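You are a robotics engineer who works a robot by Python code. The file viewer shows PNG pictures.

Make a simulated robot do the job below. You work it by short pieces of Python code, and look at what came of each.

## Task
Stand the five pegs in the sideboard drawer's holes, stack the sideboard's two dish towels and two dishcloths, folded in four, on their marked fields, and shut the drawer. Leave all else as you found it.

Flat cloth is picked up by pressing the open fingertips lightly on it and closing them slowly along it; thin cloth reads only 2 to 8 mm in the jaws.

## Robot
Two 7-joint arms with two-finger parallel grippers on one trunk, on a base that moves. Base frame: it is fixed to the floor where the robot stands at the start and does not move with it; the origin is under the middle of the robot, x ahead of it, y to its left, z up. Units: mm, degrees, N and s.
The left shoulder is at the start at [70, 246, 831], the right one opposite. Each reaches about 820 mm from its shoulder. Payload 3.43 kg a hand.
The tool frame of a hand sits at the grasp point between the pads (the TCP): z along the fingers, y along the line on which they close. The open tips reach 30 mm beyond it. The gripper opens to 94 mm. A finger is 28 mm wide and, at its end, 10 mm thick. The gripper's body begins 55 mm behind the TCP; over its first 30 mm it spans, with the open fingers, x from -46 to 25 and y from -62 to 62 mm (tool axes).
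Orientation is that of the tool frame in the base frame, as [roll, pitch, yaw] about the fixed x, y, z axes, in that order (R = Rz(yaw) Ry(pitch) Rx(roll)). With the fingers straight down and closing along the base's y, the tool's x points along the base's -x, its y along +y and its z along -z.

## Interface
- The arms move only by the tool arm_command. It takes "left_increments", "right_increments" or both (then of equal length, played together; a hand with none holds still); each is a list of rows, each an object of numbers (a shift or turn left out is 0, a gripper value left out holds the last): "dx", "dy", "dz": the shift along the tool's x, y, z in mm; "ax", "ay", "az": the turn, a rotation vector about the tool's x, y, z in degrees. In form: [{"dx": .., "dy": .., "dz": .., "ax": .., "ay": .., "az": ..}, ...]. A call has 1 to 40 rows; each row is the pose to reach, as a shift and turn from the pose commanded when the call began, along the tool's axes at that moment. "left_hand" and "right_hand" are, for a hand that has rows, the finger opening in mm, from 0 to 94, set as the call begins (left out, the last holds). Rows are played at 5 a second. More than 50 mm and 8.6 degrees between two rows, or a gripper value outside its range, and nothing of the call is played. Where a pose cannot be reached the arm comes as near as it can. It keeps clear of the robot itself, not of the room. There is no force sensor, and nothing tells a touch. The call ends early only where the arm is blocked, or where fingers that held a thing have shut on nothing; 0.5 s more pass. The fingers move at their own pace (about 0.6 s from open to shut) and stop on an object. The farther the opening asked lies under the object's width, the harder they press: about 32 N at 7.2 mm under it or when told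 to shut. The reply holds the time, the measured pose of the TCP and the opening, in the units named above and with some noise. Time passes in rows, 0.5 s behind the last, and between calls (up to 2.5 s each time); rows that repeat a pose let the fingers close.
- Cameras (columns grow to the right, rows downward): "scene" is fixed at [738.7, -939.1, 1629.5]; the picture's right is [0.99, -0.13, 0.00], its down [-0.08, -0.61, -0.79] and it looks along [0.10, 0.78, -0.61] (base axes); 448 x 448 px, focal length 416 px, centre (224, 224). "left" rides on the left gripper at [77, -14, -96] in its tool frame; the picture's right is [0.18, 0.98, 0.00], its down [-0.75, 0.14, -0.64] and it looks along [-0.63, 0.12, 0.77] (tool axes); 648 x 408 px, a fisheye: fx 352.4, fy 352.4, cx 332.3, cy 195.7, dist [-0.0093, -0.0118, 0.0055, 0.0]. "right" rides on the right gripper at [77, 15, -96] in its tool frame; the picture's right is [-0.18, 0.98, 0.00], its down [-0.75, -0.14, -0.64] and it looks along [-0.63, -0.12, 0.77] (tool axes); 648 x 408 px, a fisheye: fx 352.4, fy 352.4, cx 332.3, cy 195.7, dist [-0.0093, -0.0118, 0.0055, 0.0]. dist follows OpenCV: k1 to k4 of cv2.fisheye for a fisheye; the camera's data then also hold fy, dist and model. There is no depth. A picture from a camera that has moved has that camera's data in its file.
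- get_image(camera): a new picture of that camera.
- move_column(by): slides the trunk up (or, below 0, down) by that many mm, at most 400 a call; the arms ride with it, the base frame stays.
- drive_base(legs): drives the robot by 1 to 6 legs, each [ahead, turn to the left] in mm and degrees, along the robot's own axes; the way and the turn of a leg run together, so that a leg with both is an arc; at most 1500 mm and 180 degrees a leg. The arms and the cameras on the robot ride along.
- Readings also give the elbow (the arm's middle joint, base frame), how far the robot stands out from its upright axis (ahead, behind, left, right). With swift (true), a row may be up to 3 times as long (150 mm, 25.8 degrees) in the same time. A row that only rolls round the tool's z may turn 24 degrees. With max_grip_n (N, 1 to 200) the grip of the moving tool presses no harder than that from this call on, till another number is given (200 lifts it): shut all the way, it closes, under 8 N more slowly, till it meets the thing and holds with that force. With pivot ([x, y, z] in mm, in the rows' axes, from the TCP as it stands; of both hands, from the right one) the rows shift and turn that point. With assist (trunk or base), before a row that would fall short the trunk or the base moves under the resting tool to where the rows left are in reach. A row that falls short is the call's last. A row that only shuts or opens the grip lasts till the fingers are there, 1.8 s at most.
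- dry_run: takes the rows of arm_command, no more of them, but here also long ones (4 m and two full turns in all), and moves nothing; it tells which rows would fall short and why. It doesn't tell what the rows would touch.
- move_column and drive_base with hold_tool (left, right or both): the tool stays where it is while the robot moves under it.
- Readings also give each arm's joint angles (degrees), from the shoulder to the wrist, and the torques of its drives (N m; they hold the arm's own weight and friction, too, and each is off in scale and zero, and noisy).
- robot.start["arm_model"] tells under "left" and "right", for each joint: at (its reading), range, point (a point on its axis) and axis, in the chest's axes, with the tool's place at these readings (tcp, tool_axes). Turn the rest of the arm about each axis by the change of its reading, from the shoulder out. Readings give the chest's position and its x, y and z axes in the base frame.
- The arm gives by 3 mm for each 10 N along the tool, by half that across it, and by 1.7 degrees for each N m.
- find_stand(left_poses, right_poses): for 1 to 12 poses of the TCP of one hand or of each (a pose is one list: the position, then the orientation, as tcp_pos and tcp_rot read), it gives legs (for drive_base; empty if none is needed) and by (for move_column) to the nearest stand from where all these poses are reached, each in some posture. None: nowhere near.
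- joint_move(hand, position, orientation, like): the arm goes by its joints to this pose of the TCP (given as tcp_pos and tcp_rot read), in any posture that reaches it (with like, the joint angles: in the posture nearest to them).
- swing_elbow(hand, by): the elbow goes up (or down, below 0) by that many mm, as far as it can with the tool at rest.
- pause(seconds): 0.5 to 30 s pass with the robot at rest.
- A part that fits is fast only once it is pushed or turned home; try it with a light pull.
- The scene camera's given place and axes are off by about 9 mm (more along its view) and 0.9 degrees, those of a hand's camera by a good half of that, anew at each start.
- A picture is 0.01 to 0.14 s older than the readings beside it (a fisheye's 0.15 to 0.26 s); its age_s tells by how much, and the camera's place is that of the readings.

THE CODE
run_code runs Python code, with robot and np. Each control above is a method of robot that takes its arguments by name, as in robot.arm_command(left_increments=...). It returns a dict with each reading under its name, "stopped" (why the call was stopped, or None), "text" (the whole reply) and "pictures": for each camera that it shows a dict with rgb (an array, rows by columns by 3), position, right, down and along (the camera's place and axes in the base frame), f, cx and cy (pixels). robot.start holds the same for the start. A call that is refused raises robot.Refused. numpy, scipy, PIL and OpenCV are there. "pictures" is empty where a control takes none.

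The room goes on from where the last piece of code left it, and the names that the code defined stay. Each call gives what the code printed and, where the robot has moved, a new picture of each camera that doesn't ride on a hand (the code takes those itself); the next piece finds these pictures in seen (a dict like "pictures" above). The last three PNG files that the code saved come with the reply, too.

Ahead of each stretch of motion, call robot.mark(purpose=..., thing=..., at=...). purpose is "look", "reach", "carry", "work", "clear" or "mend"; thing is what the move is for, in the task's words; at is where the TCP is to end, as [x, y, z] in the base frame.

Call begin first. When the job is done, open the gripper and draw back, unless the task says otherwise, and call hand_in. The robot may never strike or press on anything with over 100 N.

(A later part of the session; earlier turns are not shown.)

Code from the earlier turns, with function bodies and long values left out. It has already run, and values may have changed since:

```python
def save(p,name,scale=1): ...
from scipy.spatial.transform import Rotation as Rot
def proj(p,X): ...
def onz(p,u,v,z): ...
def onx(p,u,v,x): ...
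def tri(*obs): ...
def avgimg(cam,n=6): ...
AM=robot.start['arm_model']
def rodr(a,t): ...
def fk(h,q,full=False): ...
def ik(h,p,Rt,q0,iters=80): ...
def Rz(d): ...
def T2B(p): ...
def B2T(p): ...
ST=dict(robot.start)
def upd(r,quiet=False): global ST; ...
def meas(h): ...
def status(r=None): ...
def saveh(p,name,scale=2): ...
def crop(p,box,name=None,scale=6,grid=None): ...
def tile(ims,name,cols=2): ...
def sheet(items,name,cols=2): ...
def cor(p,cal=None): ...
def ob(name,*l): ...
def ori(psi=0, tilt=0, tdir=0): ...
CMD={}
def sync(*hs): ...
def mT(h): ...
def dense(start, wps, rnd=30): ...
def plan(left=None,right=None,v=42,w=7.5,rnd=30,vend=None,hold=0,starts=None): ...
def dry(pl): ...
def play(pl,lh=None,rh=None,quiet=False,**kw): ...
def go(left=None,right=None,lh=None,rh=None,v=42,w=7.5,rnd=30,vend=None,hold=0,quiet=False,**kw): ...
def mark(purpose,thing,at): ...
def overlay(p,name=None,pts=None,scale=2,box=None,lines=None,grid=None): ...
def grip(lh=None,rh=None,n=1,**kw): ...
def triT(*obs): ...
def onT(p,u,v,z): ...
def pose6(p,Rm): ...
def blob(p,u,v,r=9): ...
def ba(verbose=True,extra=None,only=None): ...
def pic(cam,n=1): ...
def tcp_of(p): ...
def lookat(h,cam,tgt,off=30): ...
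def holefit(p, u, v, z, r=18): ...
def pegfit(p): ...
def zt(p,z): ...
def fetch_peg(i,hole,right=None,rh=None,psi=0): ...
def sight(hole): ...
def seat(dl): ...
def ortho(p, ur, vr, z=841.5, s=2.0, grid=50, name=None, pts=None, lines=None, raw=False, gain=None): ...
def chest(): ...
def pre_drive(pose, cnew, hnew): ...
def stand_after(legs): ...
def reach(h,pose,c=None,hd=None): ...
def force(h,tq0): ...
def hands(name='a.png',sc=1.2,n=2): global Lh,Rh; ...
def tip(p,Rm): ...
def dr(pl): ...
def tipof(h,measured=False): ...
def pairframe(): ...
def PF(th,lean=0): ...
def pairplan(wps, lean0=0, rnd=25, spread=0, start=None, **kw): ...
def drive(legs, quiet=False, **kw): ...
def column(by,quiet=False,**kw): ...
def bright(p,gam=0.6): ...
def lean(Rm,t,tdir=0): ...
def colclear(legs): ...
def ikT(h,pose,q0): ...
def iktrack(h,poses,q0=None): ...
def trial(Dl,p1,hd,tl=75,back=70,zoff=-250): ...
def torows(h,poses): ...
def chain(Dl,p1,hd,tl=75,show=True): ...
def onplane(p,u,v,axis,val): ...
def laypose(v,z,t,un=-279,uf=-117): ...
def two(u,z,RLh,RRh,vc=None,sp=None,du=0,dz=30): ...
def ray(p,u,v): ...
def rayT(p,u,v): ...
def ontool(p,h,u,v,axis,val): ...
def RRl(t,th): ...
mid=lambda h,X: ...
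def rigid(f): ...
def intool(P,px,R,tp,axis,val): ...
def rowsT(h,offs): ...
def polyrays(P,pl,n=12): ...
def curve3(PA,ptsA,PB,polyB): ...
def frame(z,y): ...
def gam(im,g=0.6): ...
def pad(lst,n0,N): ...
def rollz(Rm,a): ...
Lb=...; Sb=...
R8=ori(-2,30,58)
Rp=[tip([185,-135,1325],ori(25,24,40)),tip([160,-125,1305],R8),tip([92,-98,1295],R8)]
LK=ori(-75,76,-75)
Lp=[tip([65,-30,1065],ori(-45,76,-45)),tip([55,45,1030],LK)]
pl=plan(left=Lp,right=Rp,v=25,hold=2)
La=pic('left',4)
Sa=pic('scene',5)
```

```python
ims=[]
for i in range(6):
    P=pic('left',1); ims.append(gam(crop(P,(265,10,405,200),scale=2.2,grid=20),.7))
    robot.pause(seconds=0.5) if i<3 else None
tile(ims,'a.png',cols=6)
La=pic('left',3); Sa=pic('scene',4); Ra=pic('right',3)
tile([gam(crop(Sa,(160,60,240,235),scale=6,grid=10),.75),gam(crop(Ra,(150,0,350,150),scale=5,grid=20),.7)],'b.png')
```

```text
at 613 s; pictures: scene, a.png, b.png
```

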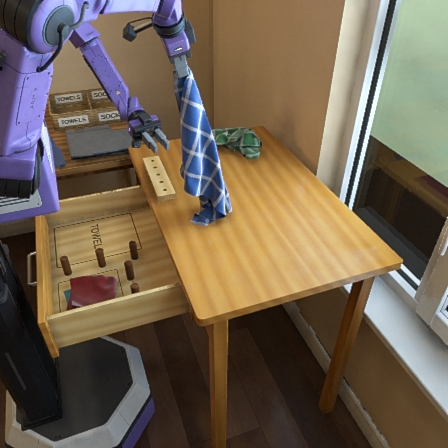

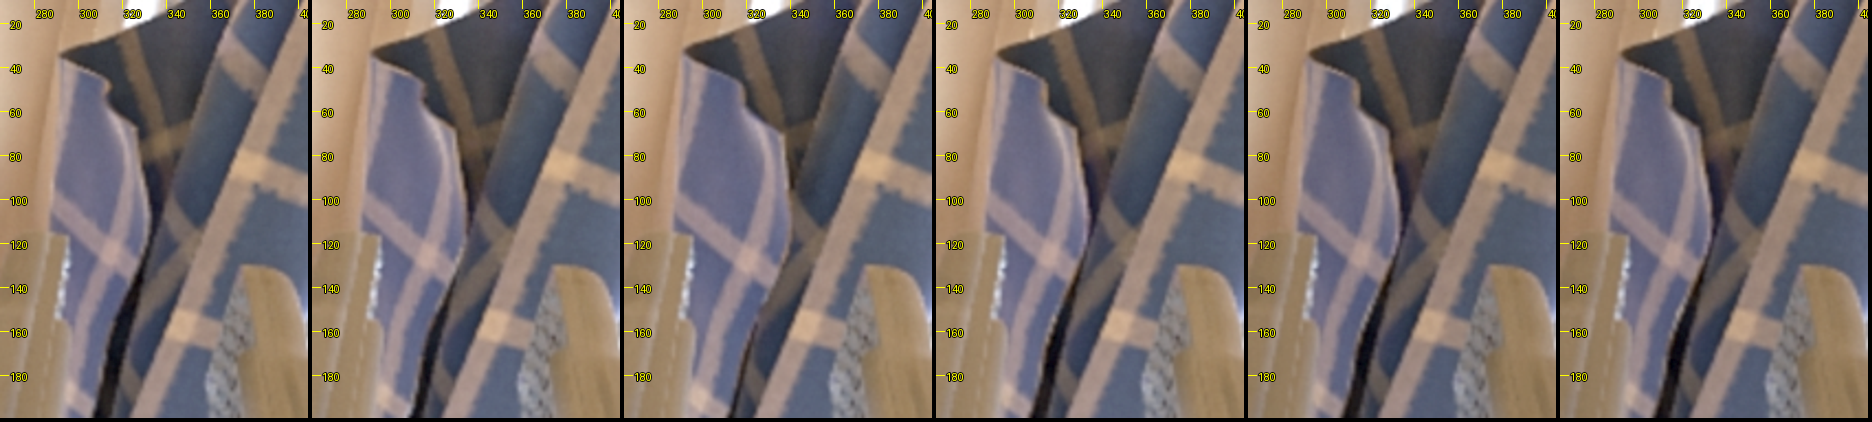

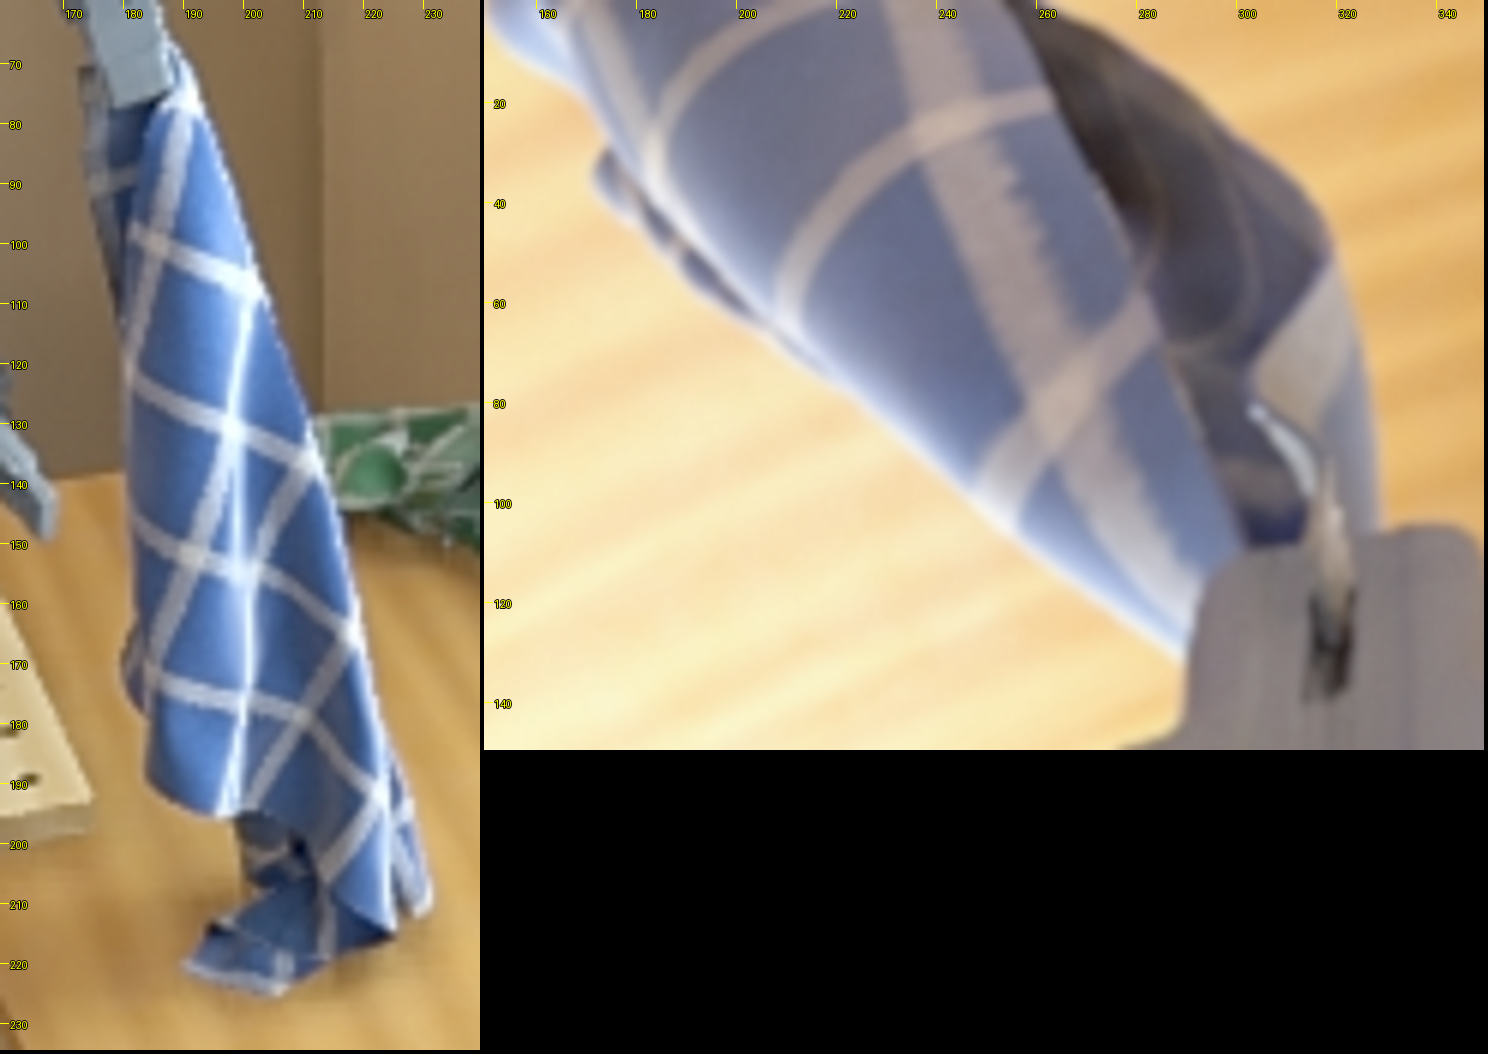

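```python
print('K2',triT((La,329,69),(Sa,180,168)), 'lobe',triT((La,293,33),(Sa,184,189)))
Rp=[tip([55,-92,1288],R8)]
LK=ori(-82,76,-82)
Lp=[tip([42,-5,1035],LK)]
print(iktrack('right',Rp),iktrack('left',Lp))
pl=plan(left=Lp,right=Rp,v=9,hold=4)
if dr(pl):
    mark('reach','blue towel second corner',[55,-110,1022])
    r=play(pl)
    La=pic('left',2); Sa=pic('scene',3)
    tile([gam(crop(La,(245,0,425,230),scale=5,grid=10),.7),gam(crop(Sa,(150,120,240,235),scale=9,grid=10),.75)],'a.png',cols=2)
```

```text
K2 (array([  82.4,  -54.5, 1005.6]), [0.8, 0.8]) lobe (array([  70.3, -135.1,  985. ]), [0.4, 0.4])
[([166, 19, 47, 108, -4, -56, 67], 0)] [([130, 41, 6, 119, -140, 60, 5], 0)]
12 rows: every row is in reach
left T [  37.9   23.3 1041.6] z [0.14, -0.96, -0.24] y [0.99, 0.14, -0.0] gap 30.1 q [130, 41, 6, 119, -140, 60, 5]
right T [  47.8 -105.  1313.3] z [0.26, 0.42, -0.87] y [-0.03, 0.9, 0.43] gap 2.0 q [158, 26, 57, 108, -17, -61, 78]
t 615.4 chest T [-376.7 -119.6 1252.8] hd 0.66
rows 12 err {'left': array([-0. , -0.6, -0.7]), 'right': array([ 0.7, -0.3, -0.7])} {'left': np.float64(0.34), 'right': np.float64(0.39)}
at 615 s; pictures: scene, a.png
```

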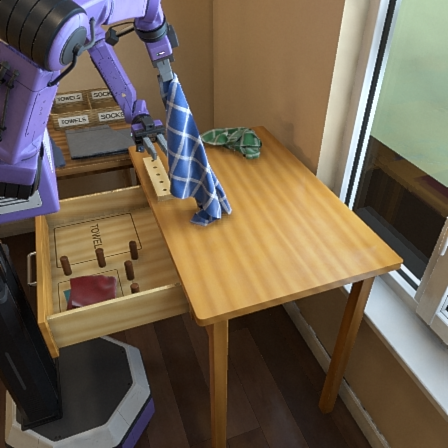

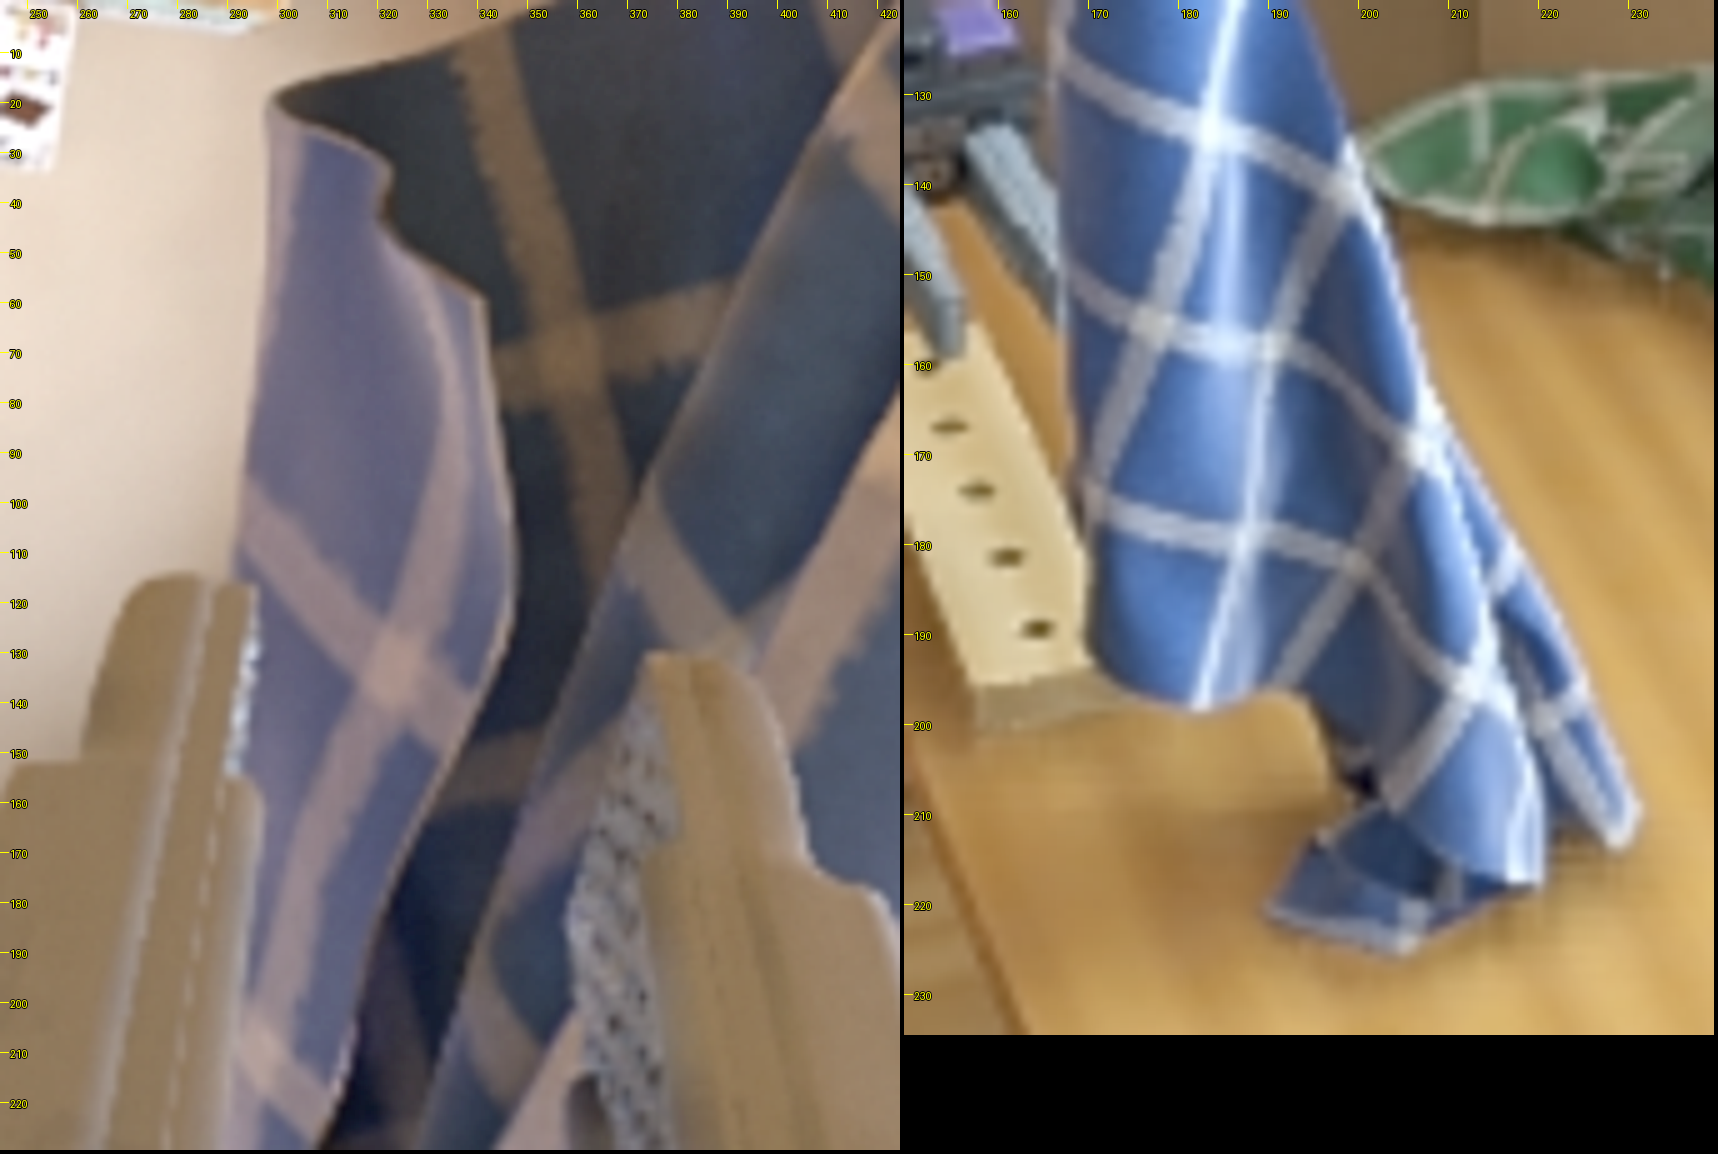

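```python
print('t80 s300',triT((La,292,99),(Sa,170.5,175)),'lobe',triT((La,298,20),(Sa,171,191)))
print('t20 s240',triT((La,297,211),(Sa,166,148)))
for rr in (200,215,230,245):
    Q=[]
    for px in ((341,59),(347,110),(337,145),(310,220)):
        o,d=rayT(La,*px); Q.append(o+d*rr/np.hypot(*d[:2]))
    print(rr,np.round(Q[0]),np.round(Q[1]),np.round(Q[2]),np.round(Q[3]),round(np.linalg.norm(Q[1]-Q[0])+np.linalg.norm(Q[2]-Q[1]),1),round(np.linalg.norm(Q[3]-Q[2]),1))
print(np.round(o))
```

```text
t80 s300 (array([  37. , -135.1, 1039.3]), [1.7, 1.7]) lobe (array([  33.5, -126.3,  980.4]), [1.8, 1.8])
t20 s240 (array([  43.7,  -64.2, 1090.2]), [6.6, 6.6])
200 [ 53. -63. 999.] [  62.  -61. 1028.] [  60.  -61. 1050.] [  53.  -63. 1103.] 51.8 54.3
215 [  57.  -78. 1000.] [  66.  -75. 1031.] [  64.  -76. 1054.] [  56.  -78. 1112.] 55.7 58.3
230 [  60.  -92. 1001.] [  70.  -90. 1034.] [  68.  -90. 1059.] [  60.  -92. 1121.] 59.6 62.4
245 [  64. -107. 1002.] [  74. -104. 1037.] [  72. -105. 1064.] [  63. -107. 1129.] 63.5 66.5
[  8. 132. 987.]
at 615 s; pictures: none, as the robot has not moved
```

```python
LK=ori(-93,77,-93); zz=LK[:,2]
E=np.array([62,-78,1024.])
print(iktrack('left',[tip(E-12*zz,LK),tip(E+28*zz,LK)]))
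pl=plan(left=[tip(E-12*zz,LK)],v=25,hold=1)
if dr(pl):
    r=play(pl,lh=26)
    Lb=pic('left',2)
    gam(crop(Lb,(245,0,425,230),scale=5,grid=10),.7).save('a.png')
```

```text
[([119, 30, 18, 106, -144, 66, 10], 0), ([115, 27, 23, 106, -138, 61, 9], 0)]
6 rows: every row is in reach
left T [  64.1  -38.3 1033.1] z [-0.05, -0.97, -0.22] y [1.0, -0.05, -0.0] gap 26.2 q [119, 30, 18, 107, -144, 66, 9]
right T [  47.9 -105.1 1313.2] z [0.26, 0.42, -0.87] y [-0.03, 0.9, 0.43] gap 2.0 q [158, 26, 57, 108, -17, -61, 78]
t 617.7 chest T [-376.6 -119.8 1253. ] hd 0.66
rows 6 err {'left': array([-0. , -1.2, -0.3])} {'left': np.float64(0.11)}
at 618 s; pictures: scene, a.png
```

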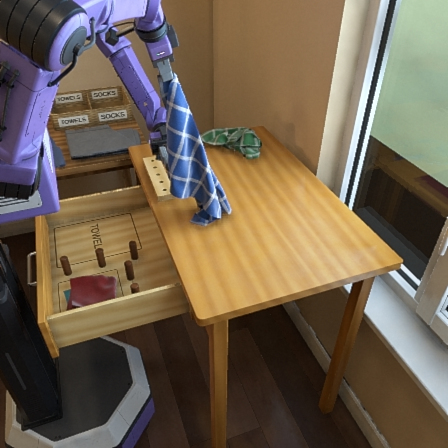

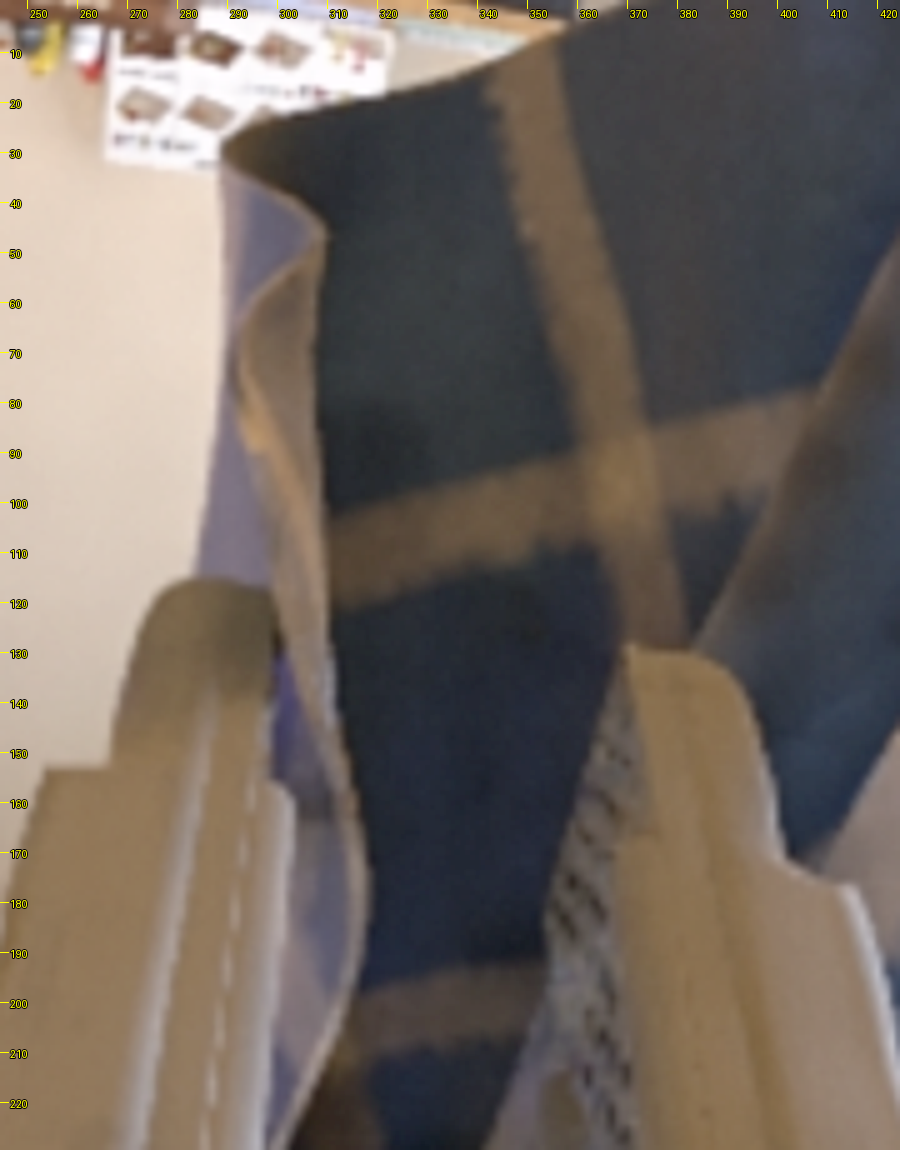

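```python
Lb2=pic('left',2)
tp=tipof('left',True)
for a,b in (((341,59),(294,88)),((347,110),(318,172)),((322,35),(310,46))):
    q=triT((La,*a),(Lb,*b)); print(q,np.round(LK.T@(q[0]-tp),1))
gam(crop(Lb2,(245,0,425,300),scale=4,grid=10),.7).save('a.png')
```

```text
(array([ 46.9, -36.4, 997.1]), [0.4, 0.4]) [ 35.3 -17.3 -22.9]
(array([  58.1,  -43.1, 1025.1]), [1.6, 1.6]) [  6.7  -5.8 -23.2]
(array([ 46.2, -99.4, 987. ]), [0.8, 0.8]) [ 31.  -14.7  40.8]
at 618 s; pictures: a.png
```

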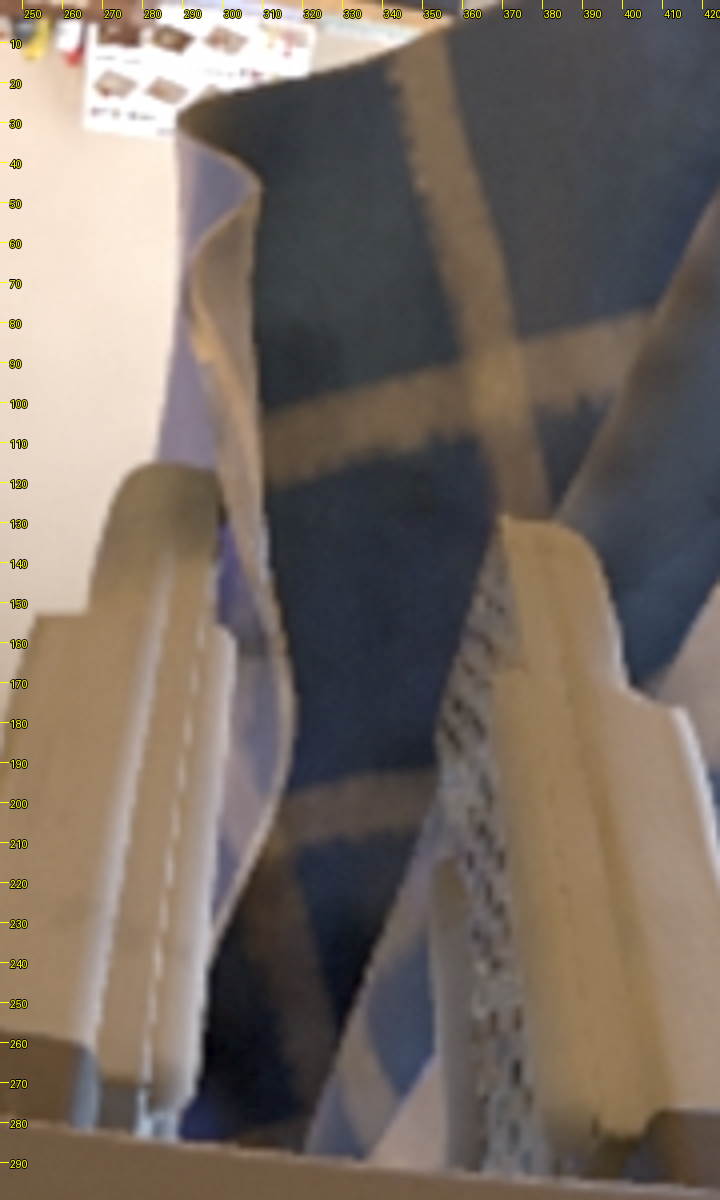

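```python
p0=tipof('left')
r=go(left=[tip(p0+LK@np.array([2,-8,2]),LK)],v=15,hold=2)
Lc_=pic('left',3)
gam(crop(Lc_,(245,0,425,300),scale=4,grid=10),.7).save('a.png')
```

```text
left T [  56.5  -38.6 1030.5] z [-0.05, -0.97, -0.22] y [1.0, -0.05, 0.0] gap 26.2 q [119, 30, 18, 108, -143, 65, 8]
right T [  47.8 -105.  1313.3] z [0.26, 0.42, -0.87] y [-0.03, 0.9, 0.43] gap 2.0 q [158, 26, 57, 108, -17, -61, 78]
t 618.6 chest T [-376.7 -119.6 1253. ] hd 0.66
rows 4 err {'left': array([ 0.4, -0.4, -0.5])} {'left': np.float64(0.3)}
at 619 s; pictures: scene, a.png
```

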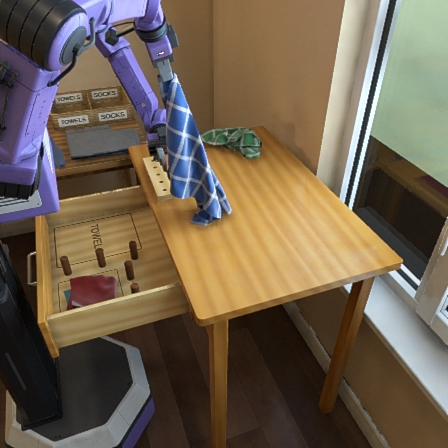

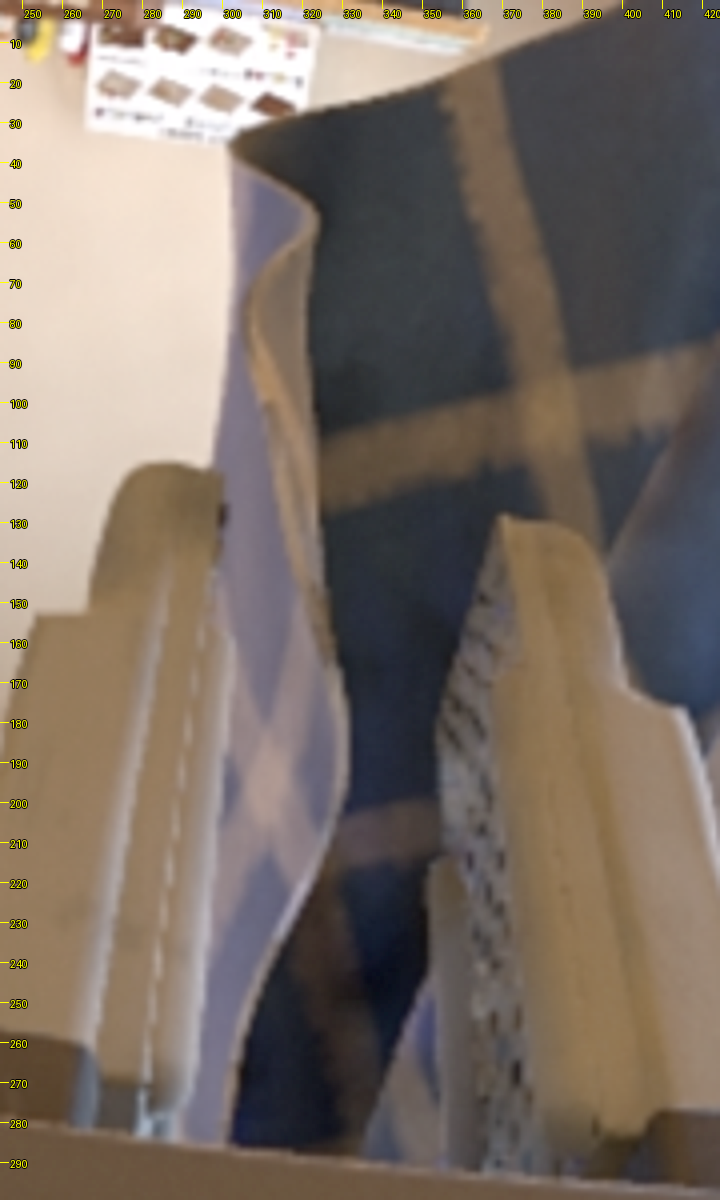

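```python
tp=tipof('left',True)
print(np.round(LK.T@(triT((Lb,294,88),(Lc_,310,100))[0]-tp),1))
for rr in (130,140,150,160):
    Q=[]
    for px in ((310,100),(331,185),(319,221)):
        o,d=rayT(Lc_,*px); Q.append(o+d*rr/np.hypot(*d[:2]))
    print(rr,[np.round(LK.T@(q-tp)) for q in Q],round(np.linalg.norm(Q[1]-Q[0])+np.linalg.norm(Q[2]-Q[1]),1))
```

```text
[ 20.4 -11.1   4.6]
130 [array([ 24., -12.,  -5.]), array([ -8.,   2., -13.]), array([-25.,   0., -17.])] 53.7
140 [array([ 20., -11.,   5.]), array([-15.,   4.,  -4.]), array([-33.,   2.,  -9.])] 57.8
150 [array([ 15., -11.,  14.]), array([-21.,   5.,   4.]), array([-41.,   3.,  -0.])] 61.9
160 [array([ 11., -11.,  23.]), array([-28.,   6.,  13.]), array([-49.,   4.,   8.])] 66.0
at 619 s; pictures: none, as the robot has not moved
```

```python
p0=tipof('left')
r=go(left=[tip(p0+LK@np.array([-1,-3,28]),LK)],v=16)
Ld=pic('left',2)
gam(crop(Ld,(245,0,425,300),scale=4,grid=10),.7).save('a.png')
```

```text
left T [  51.7  -66.  1025.1] z [-0.05, -0.97, -0.22] y [1.0, -0.05, 0.0] gap 26.2 q [117, 28, 21, 109, -138, 62, 7]
right T [  47.8 -105.  1313.3] z [0.27, 0.42, -0.87] y [-0.03, 0.9, 0.43] gap 2.0 q [158, 26, 57, 108, -17, -61, 78]
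t 619.9 chest T [-376.7 -119.7 1253. ] hd 0.66
rows 4 err {'left': array([ 0. , -0.5, -0.6])} {'left': np.float64(0.2)}
at 620 s; pictures: scene, a.png
```

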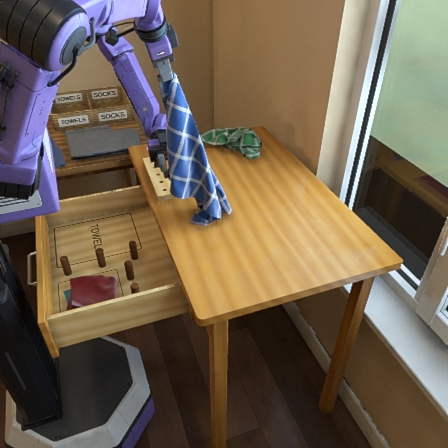

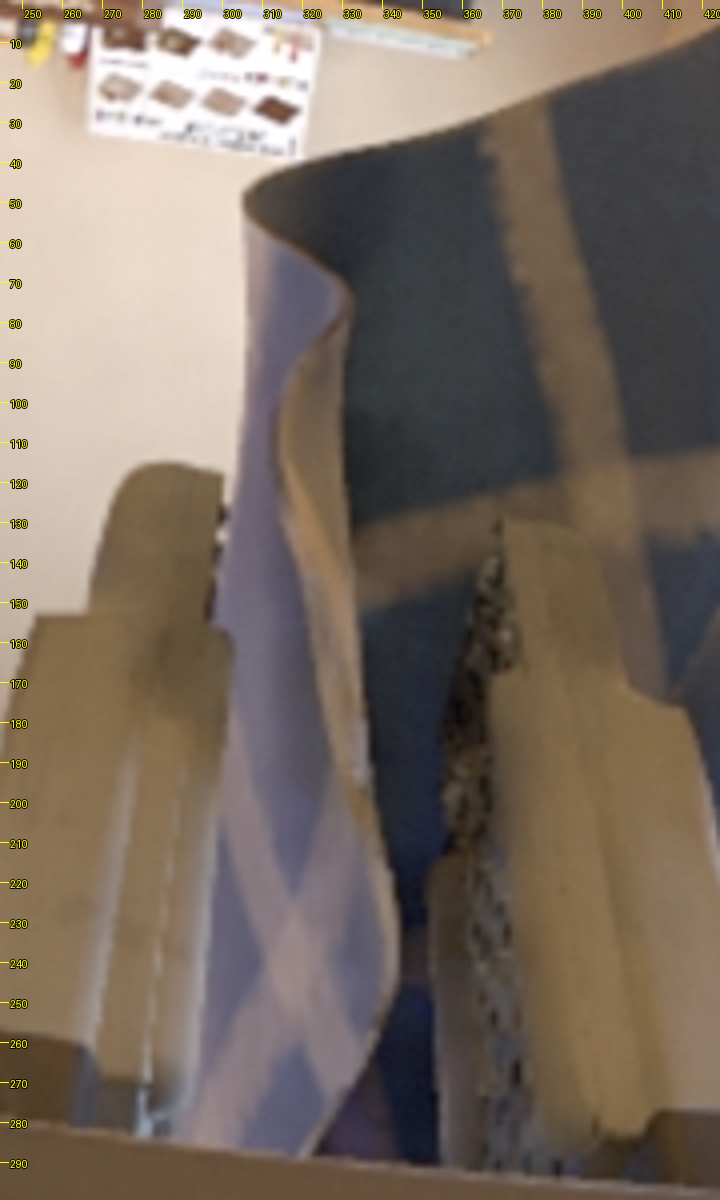

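```python
r=grip(lh=0,n=4,max_grip_n=200)
Ld=pic('left',2); Rd=pic('right',2)
tile([gam(crop(Ld,(245,0,425,230),scale=4,grid=10),.7),gam(crop(Rd,(270,40,370,160),scale=7,grid=10),.7)],'a.png')
```

```text
left T [  51.7  -66.  1024.9] z [-0.05, -0.97, -0.22] y [1.0, -0.05, 0.0] gap 6.4 q [117, 28, 21, 109, -138, 62, 7]
right T [  47.8 -105.  1313.3] z [0.27, 0.42, -0.87] y [-0.03, 0.9, 0.43] gap 2.0 q [158, 26, 57, 108, -17, -61, 78]
t 621.1 chest T [-376.8 -119.7 1253. ] hd 0.66
rows 4 err {'left': array([ 0. , -0.5, -0.8])} {'left': np.float64(0.3)}
at 621 s; pictures: scene, a.png
```

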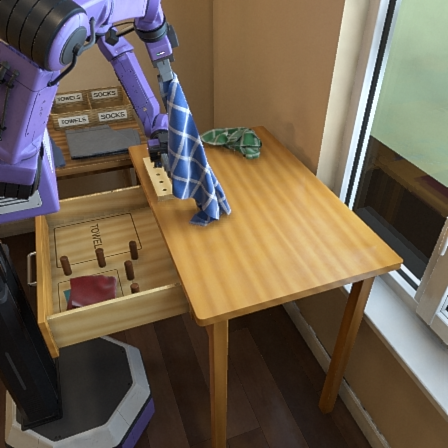

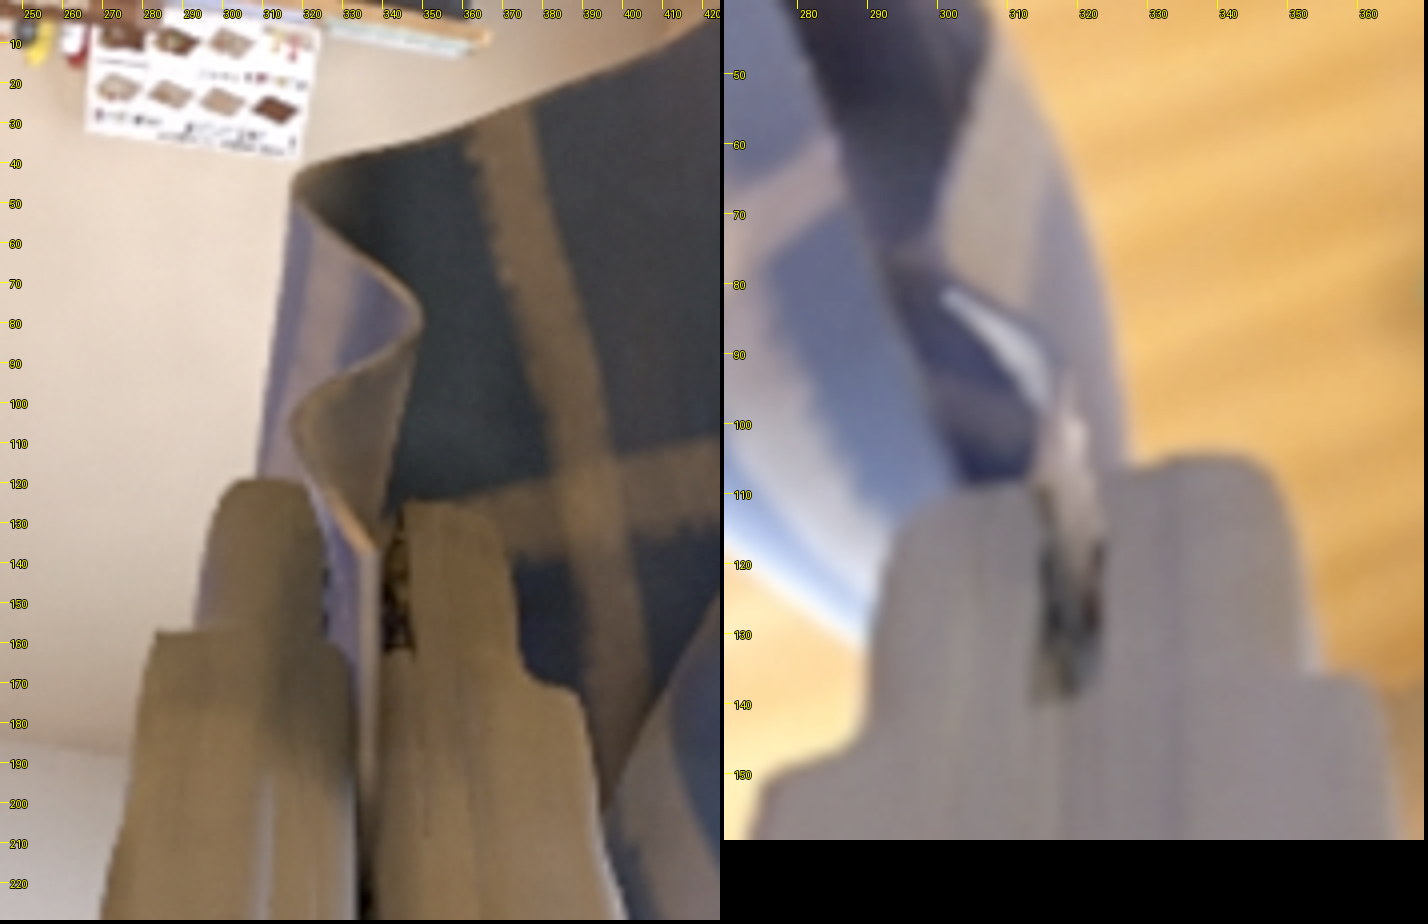

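```python
vr=-335
def RR_(t,th=0,psi=90): return ori(psi,t,0)@Rot.from_euler('y',th,degrees=True).as_matrix()
lay=[(-20,1335,18),(-55,1262,18),(95,1255,22),(345,1058,30),(262,1060,32),(168,1018,38),(95,944,43),(49,882,47),(40,860,48),(0,882,37),(25,935,20)]
for th in (0,15,-15):
    print(th,np.round(RR_(18,th)[:,2],2))
    for q0 in ([150,5,55,75,160,85,160],[150,5,55,75,-20,-85,-20]):
        for x,l in zip(iktrack('right',[tip([u,vr,z],RR_(t,th)) for u,z,t in lay],q0),lay): print('  ',l,x)
        print()
```

```text
0 [ 0.3  0.  -0.9]
   (-20, 1335, 18) ([168, 59, 63, 120, 85, 123, 105], 0)
   (-55, 1262, 18) ([167, 69, 62, 137, 84, 118, 116], 0)
   (95, 1255, 22) ([152, 56, 58, 117, 79, 100, 114], 0)
   (345, 1058, 30) ([109, 32, 58, 72, 76, 60, 117], 0)
   (262, 1060, 32) ([119, 44, 52, 99, 63, 60, 135], 0)
   (168, 1018, 38) ([122, 55, 43, 125, 35, 62, 158], 0)
   (95, 944, 43) ([103, 63, 45, 136, 0, 72, 170], 0)
   (49, 882, 47) ([67, 68, 63, 135, -28, 79, 170], 0)
   (40, 860, 48) ([54, 68, 72, 133, -34, 78, 170], 0)
   (0, 882, 37) ([59, 73, 72, 142, -18, 80, 161], 1)
   (25, 935, 20) ([73, 72, 83, 139, 24, 86, 139], 0)

   (-20, 1335, 18) ([168, 59, 63, 120, -10, -123, 10], 0)
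   (-55, 1262, 18) ([168, 69, 62, 137, -16, -118, 15], 0)
   (95, 1255, 22) ([148, 57, 62, 117, -40, -102, -3], 0)
   (345, 1058, 30) ([106, 33, 63, 72, -75, -63, -30], 0)
   (262, 1060, 32) ([115, 46, 57, 99, -86, -63, -13], 0)
   (168, 1018, 38) ([117, 58, 50, 125, -111, -66, 10], 0)
   (95, 944, 43) ([105, 63, 43, 136, -140, -72, 31], 0)
   (49, 882, 47) ([90, 60, 39, 135, -161, -80, 47], 0)
   (40, 860, 48) ([96, 48, 27, 133, -162, -84, 64], 0)
   (0, 882, 37) ([108, 51, 23, 142, -150, -76, 54], 1)
   (25, 935, 20) ([134, 44, 20, 139, -110, -51, 22], 0)

15 [ 0.3 -0.3 -0.9]
   (-20, 1335, 18) ([168, 48, 62, 119, 77, 132, 103], 0)
   (-55, 1262, 18) ([164, 56, 65, 136, 78, 126, 117], 0)
   (95, 1255, 22) ([150, 46, 59, 115, 69, 111, 115], 0)
   (345, 1058, 30) ([107, 24, 58, 68, 60, 75, 123], 0)
   (262, 1060, 32) ([117, 35, 54, 96, 51, 78, 138], 0)
   (168, 1018, 38) ([120, 42, 46, 122, 31, 82, 160], 0)
   (95, 944, 43) ([102, 47, 46, 132, 0, 97, 170], 0)
   (49, 882, 47) ([81, 48, 50, 132, -26, 108, 170], 0)
   (40, 860, 48) ([75, 48, 51, 129, -32, 109, 170], 0)
   (0, 882, 37) ([79, 53, 54, 138, -20, 110, 163], 0)
   (25, 935, 20) ([88, 57, 68, 135, 17, 106, 145], 0)

   (-20, 1335, 18) ([168, 48, 62, 119, -7, -132, 19], 0)
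   (-55, 1262, 18) ([167, 55, 62, 136, -13, -124, 24], 0)
   (95, 1255, 22) ([145, 47, 64, 115, -39, -116, 11], 0)
   (345, 1058, 30) ([103, 26, 66, 69, -83, -80, -14], 0)
   (262, 1060, 32) ([111, 38, 62, 96, -87, -84, 3], 0)
   (168, 1018, 38) ([112, 47, 54, 122, -103, -88, 26], 0)
   (95, 944, 43) ([103, 46, 45, 132, -121, -96, 49], 0)
   (49, 882, 47) ([91, 41, 40, 132, -133, -106, 66], 0)
   (40, 860, 48) ([87, 39, 39, 129, -136, -108, 70], 0)
   (0, 882, 37) ([93, 44, 40, 138, -125, -104, 62], 0)
   (25, 935, 20) ([108, 49, 47, 135, -96, -92, 33], 0)

-15 [ 0.3  0.3 -0.9]
   (-20, 1335, 18) ([168, 70, 62, 121, 94, 114, 106], 0)
   (-55, 1262, 18) ([168, 83, 61, 138, 89, 112, 112], 0)
   (95, 1255, 22) ([153, 65, 55, 117, 90, 89, 109], 0)
   (345, 1058, 30) ([108, 37, 58, 71, 99, 49, 100], 0)
   (262, 1060, 32) ([120, 50, 49, 98, 84, 44, 120], 0)
   (168, 1018, 38) ([126, 65, 38, 124, 49, 40, 149], 0)
   (95, 944, 43) ([110, 75, 37, 135, 7, 43, 170], 0)
   (49, 882, 47) ([24, 80, 108, 134, -19, 45, 170], 0)
   (40, 860, 48) ([4, 76, 124, 131, -25, 44, 170], 0)
   (0, 882, 37) ([8, 85, 123, 141, -5, 48, 161], 0)
   (25, 935, 20) ([24, 81, 132, 138, 40, 67, 128], 0)

   (-20, 1335, 18) ([168, 70, 62, 121, -11, -114, 1], 0)
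   (-55, 1262, 18) ([168, 83, 61, 138, -18, -112, 6], 0)
   (95, 1255, 22) ([152, 66, 57, 117, -38, -90, -18], 0)
   (345, 1058, 30) ([107, 38, 60, 71, -57, -50, -53], 0)
   (262, 1060, 32) ([119, 51, 51, 98, -74, -45, -37], 0)
   (168, 1018, 38) ([124, 66, 41, 124, -110, -42, -11], 0)
   (95, 944, 43) ([108, 76, 39, 135, -150, -44, 11], 0)
   (49, 882, 47) ([-9, 73, 145, 134, -162, -46, -6], 10)
   (40, 860, 48) ([-11, 70, 145, 131, -162, -45, -9], 20)
   (0, 882, 37) ([-13, 82, 145, 141, -158, -48, 1], 0)
   (25, 935, 20) ([12, 79, 145, 138, -103, -70, -16], 0)
at 621 s; pictures: none, as the robot has not moved
```

```python
def lifted(Rs):
    q=Rot.from_matrix(Rs[0]).as_quat()
    for Rm in Rs[1:]:
        n=Rot.from_matrix(Rm).as_quat(); q=n if n@q>0 else -n
    return q
c,hd=chest()
qn=np.array(ST['right_joint angles'],float)
def Rq(h,q): return Rz(hd)@fk(h,q)[1]
for name,qe in (('flip',[168,59,63,120,85,123,105]),('nat',[168,59,63,120,-10,-123,10])):
    Rs=[Rq('right',qn+(np.array(qe)-qn)*s) for s in np.linspace(0,1,60)]
    print(name,np.round(lifted(Rs),2))
for name,psi in (('cw',-270),('ccw',90)):
    Rs=[Rq('right',qn)]+[ori(-2+(psi+2)*s,30-12*s,58*(1-s)) for s in np.linspace(0,1,60)]
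    print(name,np.round(lifted(Rs),2))
print(np.round(AM['right']['axis'],2),AM['right']['at'])
```

```text
flip [ 0.7 -0.7  0.1 -0.1]
nat [-0.7  0.7 -0.1  0.1]
cw [ 0.7 -0.7  0.1 -0.1]
ccw [-0.7  0.7 -0.1  0.1]
[[ 0.  -1.   0. ]
 [ 0.9  0.  -0.5]
 [ 0.4 -0.4  0.8]
 [-0.7  0.4  0.6]
 [ 0.4  0.9 -0.1]
 [ 0.9  0.1 -0.5]
 [-0.  -0.  -1. ]] [150.77, 26.26, 64.83, 111.32, -8.11, -97.54, 97.75]
at 621 s; pictures: none, as the robot has not moved
```

```python
def desc(Rm):
    z=Rm[:,2]; t=np.degrees(np.arccos(-z[2])); h=np.degrees(np.arctan2(z[1],z[0]))
    R0=lean(Rm,-t,h); x=R0[:,0]; psi=np.degrees(np.arctan2(-x[1],-x[0]))
    return round(psi),round(t),round(h)
RE=RR_(18,8)
qe,e=ikT('right',tip([40,-325,1330],RE),[168,52,62,118,80,125,105]); print(np.round(qe),e)
S_=np.linspace(0,1,21)
def bez(a,b,c_,s): a,b,c_=map(lambda x:np.array(x,float),(a,b,c_)); return (1-s)**2*a+2*s*(1-s)*b+s*s*c_
pR0=tipof('right'); pL0=tipof('left')
q=qn.copy(); Rposes=[]
for s in S_[1:]:
    qq=qn+(qe-qn)*s
    P=bez(pR0,[175,-190,1215],[40,-325,1330],s)
    # solve arm joints for the tip position with the wrist joints fixed
    q=np.r_[q[:4],qq[4:]]
    for _ in range(30):
        T,Rm,pts,axs=fk('right',q,True); tp_=T+30*Rm[:,2]; e_=Rz(-hd)@(P-c)-tp_
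        J=np.cross(axs[:4],tp_-pts[:4]).T; Jp=J.T@np.linalg.inv(J@J.T+50*np.eye(3))
        q[:4]+=np.degrees(Jp@e_)+0.3*(np.eye(4)-Jp@J)@(qq[:4]-[8,0,0,0]-q[:4])
    Rm=Rq('right',q); Rposes.append(tip(P,Rm)); print(round(s,2),np.round(P),desc(Rm),np.round(q))
```

```text
[161.  47.  61. 111.  80. 120. 105.] 0.049350243289486374
0.05 [  66. -102. 1281.] (-16, 40, 73) [154.  34.  53. 111. -12. -52.  80.]
0.1 [  76. -112. 1275.] (-31, 48, 75) [154.  38.  48. 114.  -7. -43.  81.]
0.15 [  85. -122. 1270.] (-47, 56, 74) [154.  43.  44. 118.  -3. -34.  82.]
0.2 [  93. -133. 1266.] (-63, 63, 71) [154.  47.  40. 122.   2. -25.  84.]
0.25 [  99. -143. 1263.] (-80, 69, 67) [154.  52.  38. 126.   7. -16.  85.]
0.3 [ 104. -154. 1261.] (-98, 73, 62) [154.  56.  36. 131.  12.  -7.  86.]
0.35 [ 108. -165. 1260.] (-115, 76, 56) [154.  59.  36. 134.  17.   2.  88.]
0.4 [ 110. -176. 1260.] (-132, 76, 50) [154.  62.  36. 137.  22.  11.  89.]
0.45 [ 111. -188. 1260.] (-146, 76, 44) [155.  64.  37. 140.  27.  20.  90.]
0.5 [ 111. -199. 1262.] (-159, 74, 39) [156.  64.  39. 142.  32.  29.  92.]
0.55 [ 110. -211. 1265.] (-170, 71, 33) [158.  63.  41. 143.  37.  39.  93.]
0.6 [ 107. -223. 1268.] (180, 68, 26) [161.  61.  43. 144.  41.  48.  94.]
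0.65 [ 103. -235. 1273.] (170, 65, 20) [162.  59.  46. 144.  46.  57.  95.]
0.7 [  98. -247. 1278.] (160, 62, 13) [163.  57.  50. 143.  51.  66.  97.]
0.75 [  92. -260. 1284.] (150, 58, 6) [163.  55.  54. 140.  56.  75.  98.]
0.8 [  84. -272. 1292.] (139, 53, 0) [162.  53.  57. 137.  61.  84.  99.]
0.85 [  75. -285. 1300.] (127, 47, -7) [162.  51.  61. 132.  66.  93. 101.]
0.9 [  64. -298. 1309.] (114, 40, -12) [161.  50.  63. 126.  71. 102. 102.]
0.95 [  53. -312. 1319.] (102, 30, -16) [160.  49.  64. 119.  76. 111. 103.]
1.0 [  40. -325. 1330.] (89, 18, -16) [159.  50.  64. 111.  80. 120. 105.]
at 621 s; pictures: none, as the robot has not moved
```

```python
from scipy.spatial.transform import Slerp
LE=ori(-90,18,0)
def build(N):
    q=qn.copy(); Rp=[];Lp=[]
    sl=Slerp([0,1],Rot.from_matrix([CMD['left'][1],LE]))
    for s in np.linspace(0,1,201)[1:]:
        qq=qn+(qe-qn)*s
        P=bez(pR0,[250,-200,1215],[40,-328,1330],s)
        q=np.r_[q[:4],qq[4:]]
        for _ in range(8):
            T,Rm,pts,axs=fk('right',q,True); tp_=T+30*Rm[:,2]; e_=Rz(-hd)@(P-c)-tp_
            J=np.cross(axs[:4],tp_-pts[:4]).T; Jp=J.T@np.linalg.inv(J@J.T+50*np.eye(3))
            q[:4]+=np.degrees(Jp@e_)+0.1*(np.eye(4)-Jp@J)@(qq[:4]-[8*np.sin(np.pi*s),0,0,0]-q[:4])
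        Rm=Rq('right',q)
        if s>0.9:
            Rm=Slerp([0,1],Rot.from_matrix([Rm,RE]))([((s-0.9)/0.1)**2]).as_matrix()[0]
        if s<0.1:
            Rm=Slerp([0,1],Rot.from_matrix([CMD['right'][1],Rm]))([min(1,s/0.1)**0.5]).as_matrix()[0]
        Rp.append(tip(P,Rm))
        PL=bez(pL0,[150,-35,1060],[40,-40,1317],s)
        Lp.append(tip(PL,sl([s**1.2]).as_matrix()[0]))
    ang=np.r_[0,np.cumsum([np.degrees(Rot.from_matrix(a[1].T@b[1]).magnitude()) for a,b in zip([CMD['right']]+Rp[:-1],Rp)])]
    k=np.arange(N); spd=np.minimum(1,np.minimum(0.5+0.3*k,0.45+0.25*(N-1-k))); fr=np.cumsum(spd)/spd.sum()
    idx=np.clip(np.searchsorted(ang,fr*ang[-1]-1e-6)-1,0,199)
    print('total deg',round(ang[-1]),'per row',round(ang[-1]/spd.sum(),1))
    return {'left':[Lp[i] for i in idx],'right':[Rp[i] for i in idx]}
pl=build(40)
tips_=lambda ps: ps[0]+30*ps[1][:,2]
print([int(np.linalg.norm(tips_(a)-tips_(b))) for a,b in zip(pl['left'],pl['right'])])
print(max(np.degrees(Rot.from_matrix(a[1].T@b[1]).magnitude()) for a,b in zip(pl['right'][:-1],pl['right'][1:])))
print(iktrack('right',pl['right'])[::4]); print(iktrack('left',pl['left'])[::4])
```

```text
total deg 267 per row 7.0
[263, 260, 256, 253, 250, 247, 244, 241, 238, 235, 232, 230, 228, 226, 224, 222, 221, 220, 219, 218, 218, 219, 220, 221, 223, 226, 230, 234, 238, 243, 248, 252, 258, 263, 268, 272, 276, 279, 283, 288]
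7.852882052097029
[([157, 27, 55, 108, -17, -59, 79], 0), ([153, 36, 51, 111, -14, -47, 85], 0), ([151, 44, 46, 116, -11, -32, 91], 0), ([150, 50, 41, 122, -7, -17, 97], 0), ([153, 53, 36, 128, -2, 0, 105], 0), ([160, 51, 30, 134, 10, 17, 114], 0), ([168, 47, 32, 137, 39, 36, 108], 0), ([168, 46, 43, 135, 60, 63, 102], 0), ([168, 44, 51, 128, 73, 86, 103], 0), ([168, 42, 53, 116, 85, 104, 105], 0)]
[([118, 27, 20, 108, -139, 62, 8], 0), ([122, 26, 18, 108, -139, 60, 11], 0), ([127, 24, 16, 109, -138, 58, 15], 0), ([133, 21, 14, 110, -138, 55, 19], 0), ([141, 17, 11, 112, -138, 53, 25], 0), ([151, 10, 9, 115, -139, 51, 33], 0), ([163, -1, 8, 116, -142, 53, 44], 0), ([168, -1, 12, 111, -162, 56, 64], 28), ([168, -21, 0, 96, -162, 85, 53], 73), ([168, -21, -3, 92, -162, 90, 51], 112)]
at 621 s; pictures: none, as the robot has not moved
```

```python
qnL=np.array(ST['left_joint angles'],float)
qeL,e=ikT('left',tip([40,-40,1317],LE),[150,20,60,100,0,-90,30]); print(np.round(qeL),e)
print('joint',np.round(lifted([Rq('left',qnL+(qeL-qnL)*s) for s in np.linspace(0,1,60)]),2))
sl=Slerp([0,1],Rot.from_matrix([CMD['left'][1],LE]))
print('direct',np.round(lifted([Rq('left',qnL)]+list(sl(np.linspace(0,1,30)).as_matrix())),2))
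def jpath(h,q0,q1,Pf,R1,bump=np.zeros(7),n=200):
    q=q0.copy(); out=[]; qs=[]
    for s in np.linspace(0,1,n+1)[1:]:
        qq=q0+(q1-q0)*s+bump*np.sin(np.pi*s); P=Pf(s)
        q=np.r_[q[:4],qq[4:]]
        for _ in range(8):
            T,Rm,pts,axs=fk(h,q,True); tp_=T+30*Rm[:,2]; e_=Rz(-hd)@(P-c)-tp_
            J=np.cross(axs[:4],tp_-pts[:4]).T; Jp=J.T@np.linalg.inv(J@J.T+50*np.eye(3))
            q[:4]+=np.degrees(Jp@e_)+0.1*(np.eye(4)-Jp@J)@(qq[:4]-q[:4])
        Rm=Rq(h,q)
        if s>0.85: Rm=Slerp([0,1],Rot.from_matrix([Rm,R1]))([min(1,((s-0.85)/0.15)**2)]).as_matrix()[0]
        if s<0.1: Rm=Slerp([0,1],Rot.from_matrix([CMD[h][1],Rm]))([min(1,s/0.1)**0.5]).as_matrix()[0]
        out.append(tip(P,Rm)); qs.append(q.copy())
    return out,qs
Lp,qs=jpath('left',qnL,qeL,lambda s:bez(pL0,[190,-20,1060],[40,-40,1317],s),LE)
for i in range(9,200,19): print(i,np.round(tips_(Lp[i])),desc(Lp[i][1]),np.round(qs[i]))
```

```text
[ 156.   30.   67.  105.  -19. -101.    5.] 0.05072123608273243
joint [0.7 0.7 0.1 0.1]
direct [0.7 0.7 0.1 0.1]
9 [  63.  -87. 1024.] (-90, 75, -89) [ 120.   31.   20.  112. -132.   54.    7.]
28 [  85.  -75. 1035.] (-82, 68, -77) [ 127.   35.   21.  118. -121.   38.    7.]
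47 [ 101.  -64. 1051.] (-78, 61, -68) [ 133.   38.   22.  123. -110.   23.    6.]
66 [ 111.  -55. 1071.] (-76, 54, -61) [139.  39.  25. 126. -98.   7.   6.]
85 [ 117.  -48. 1094.] (-76, 48, -53) [144.  39.  29. 127. -87.  -8.   6.]
104 [ 117.  -42. 1122.] (-76, 41, -45) [148.  39.  35. 127. -76. -24.   6.]
123 [ 112.  -38. 1153.] (-77, 36, -38) [151.  38.  41. 125. -64. -39.   6.]
142 [ 102.  -36. 1188.] (-78, 30, -29) [152.  37.  48. 122. -53. -55.   6.]
161 [  87.  -36. 1227.] (-81, 25, -21) [154.  35.  54. 118. -41. -70.   6.]
180 [  66.  -37. 1270.] (-85, 21, -10) [155.  33.  61. 112. -30. -86.   5.]
199 [  40.  -40. 1317.] (-90, 18, 0) [ 156.   30.   67.  105.  -19. -101.    5.]
at 621 s; pictures: none, as the robot has not moved
```

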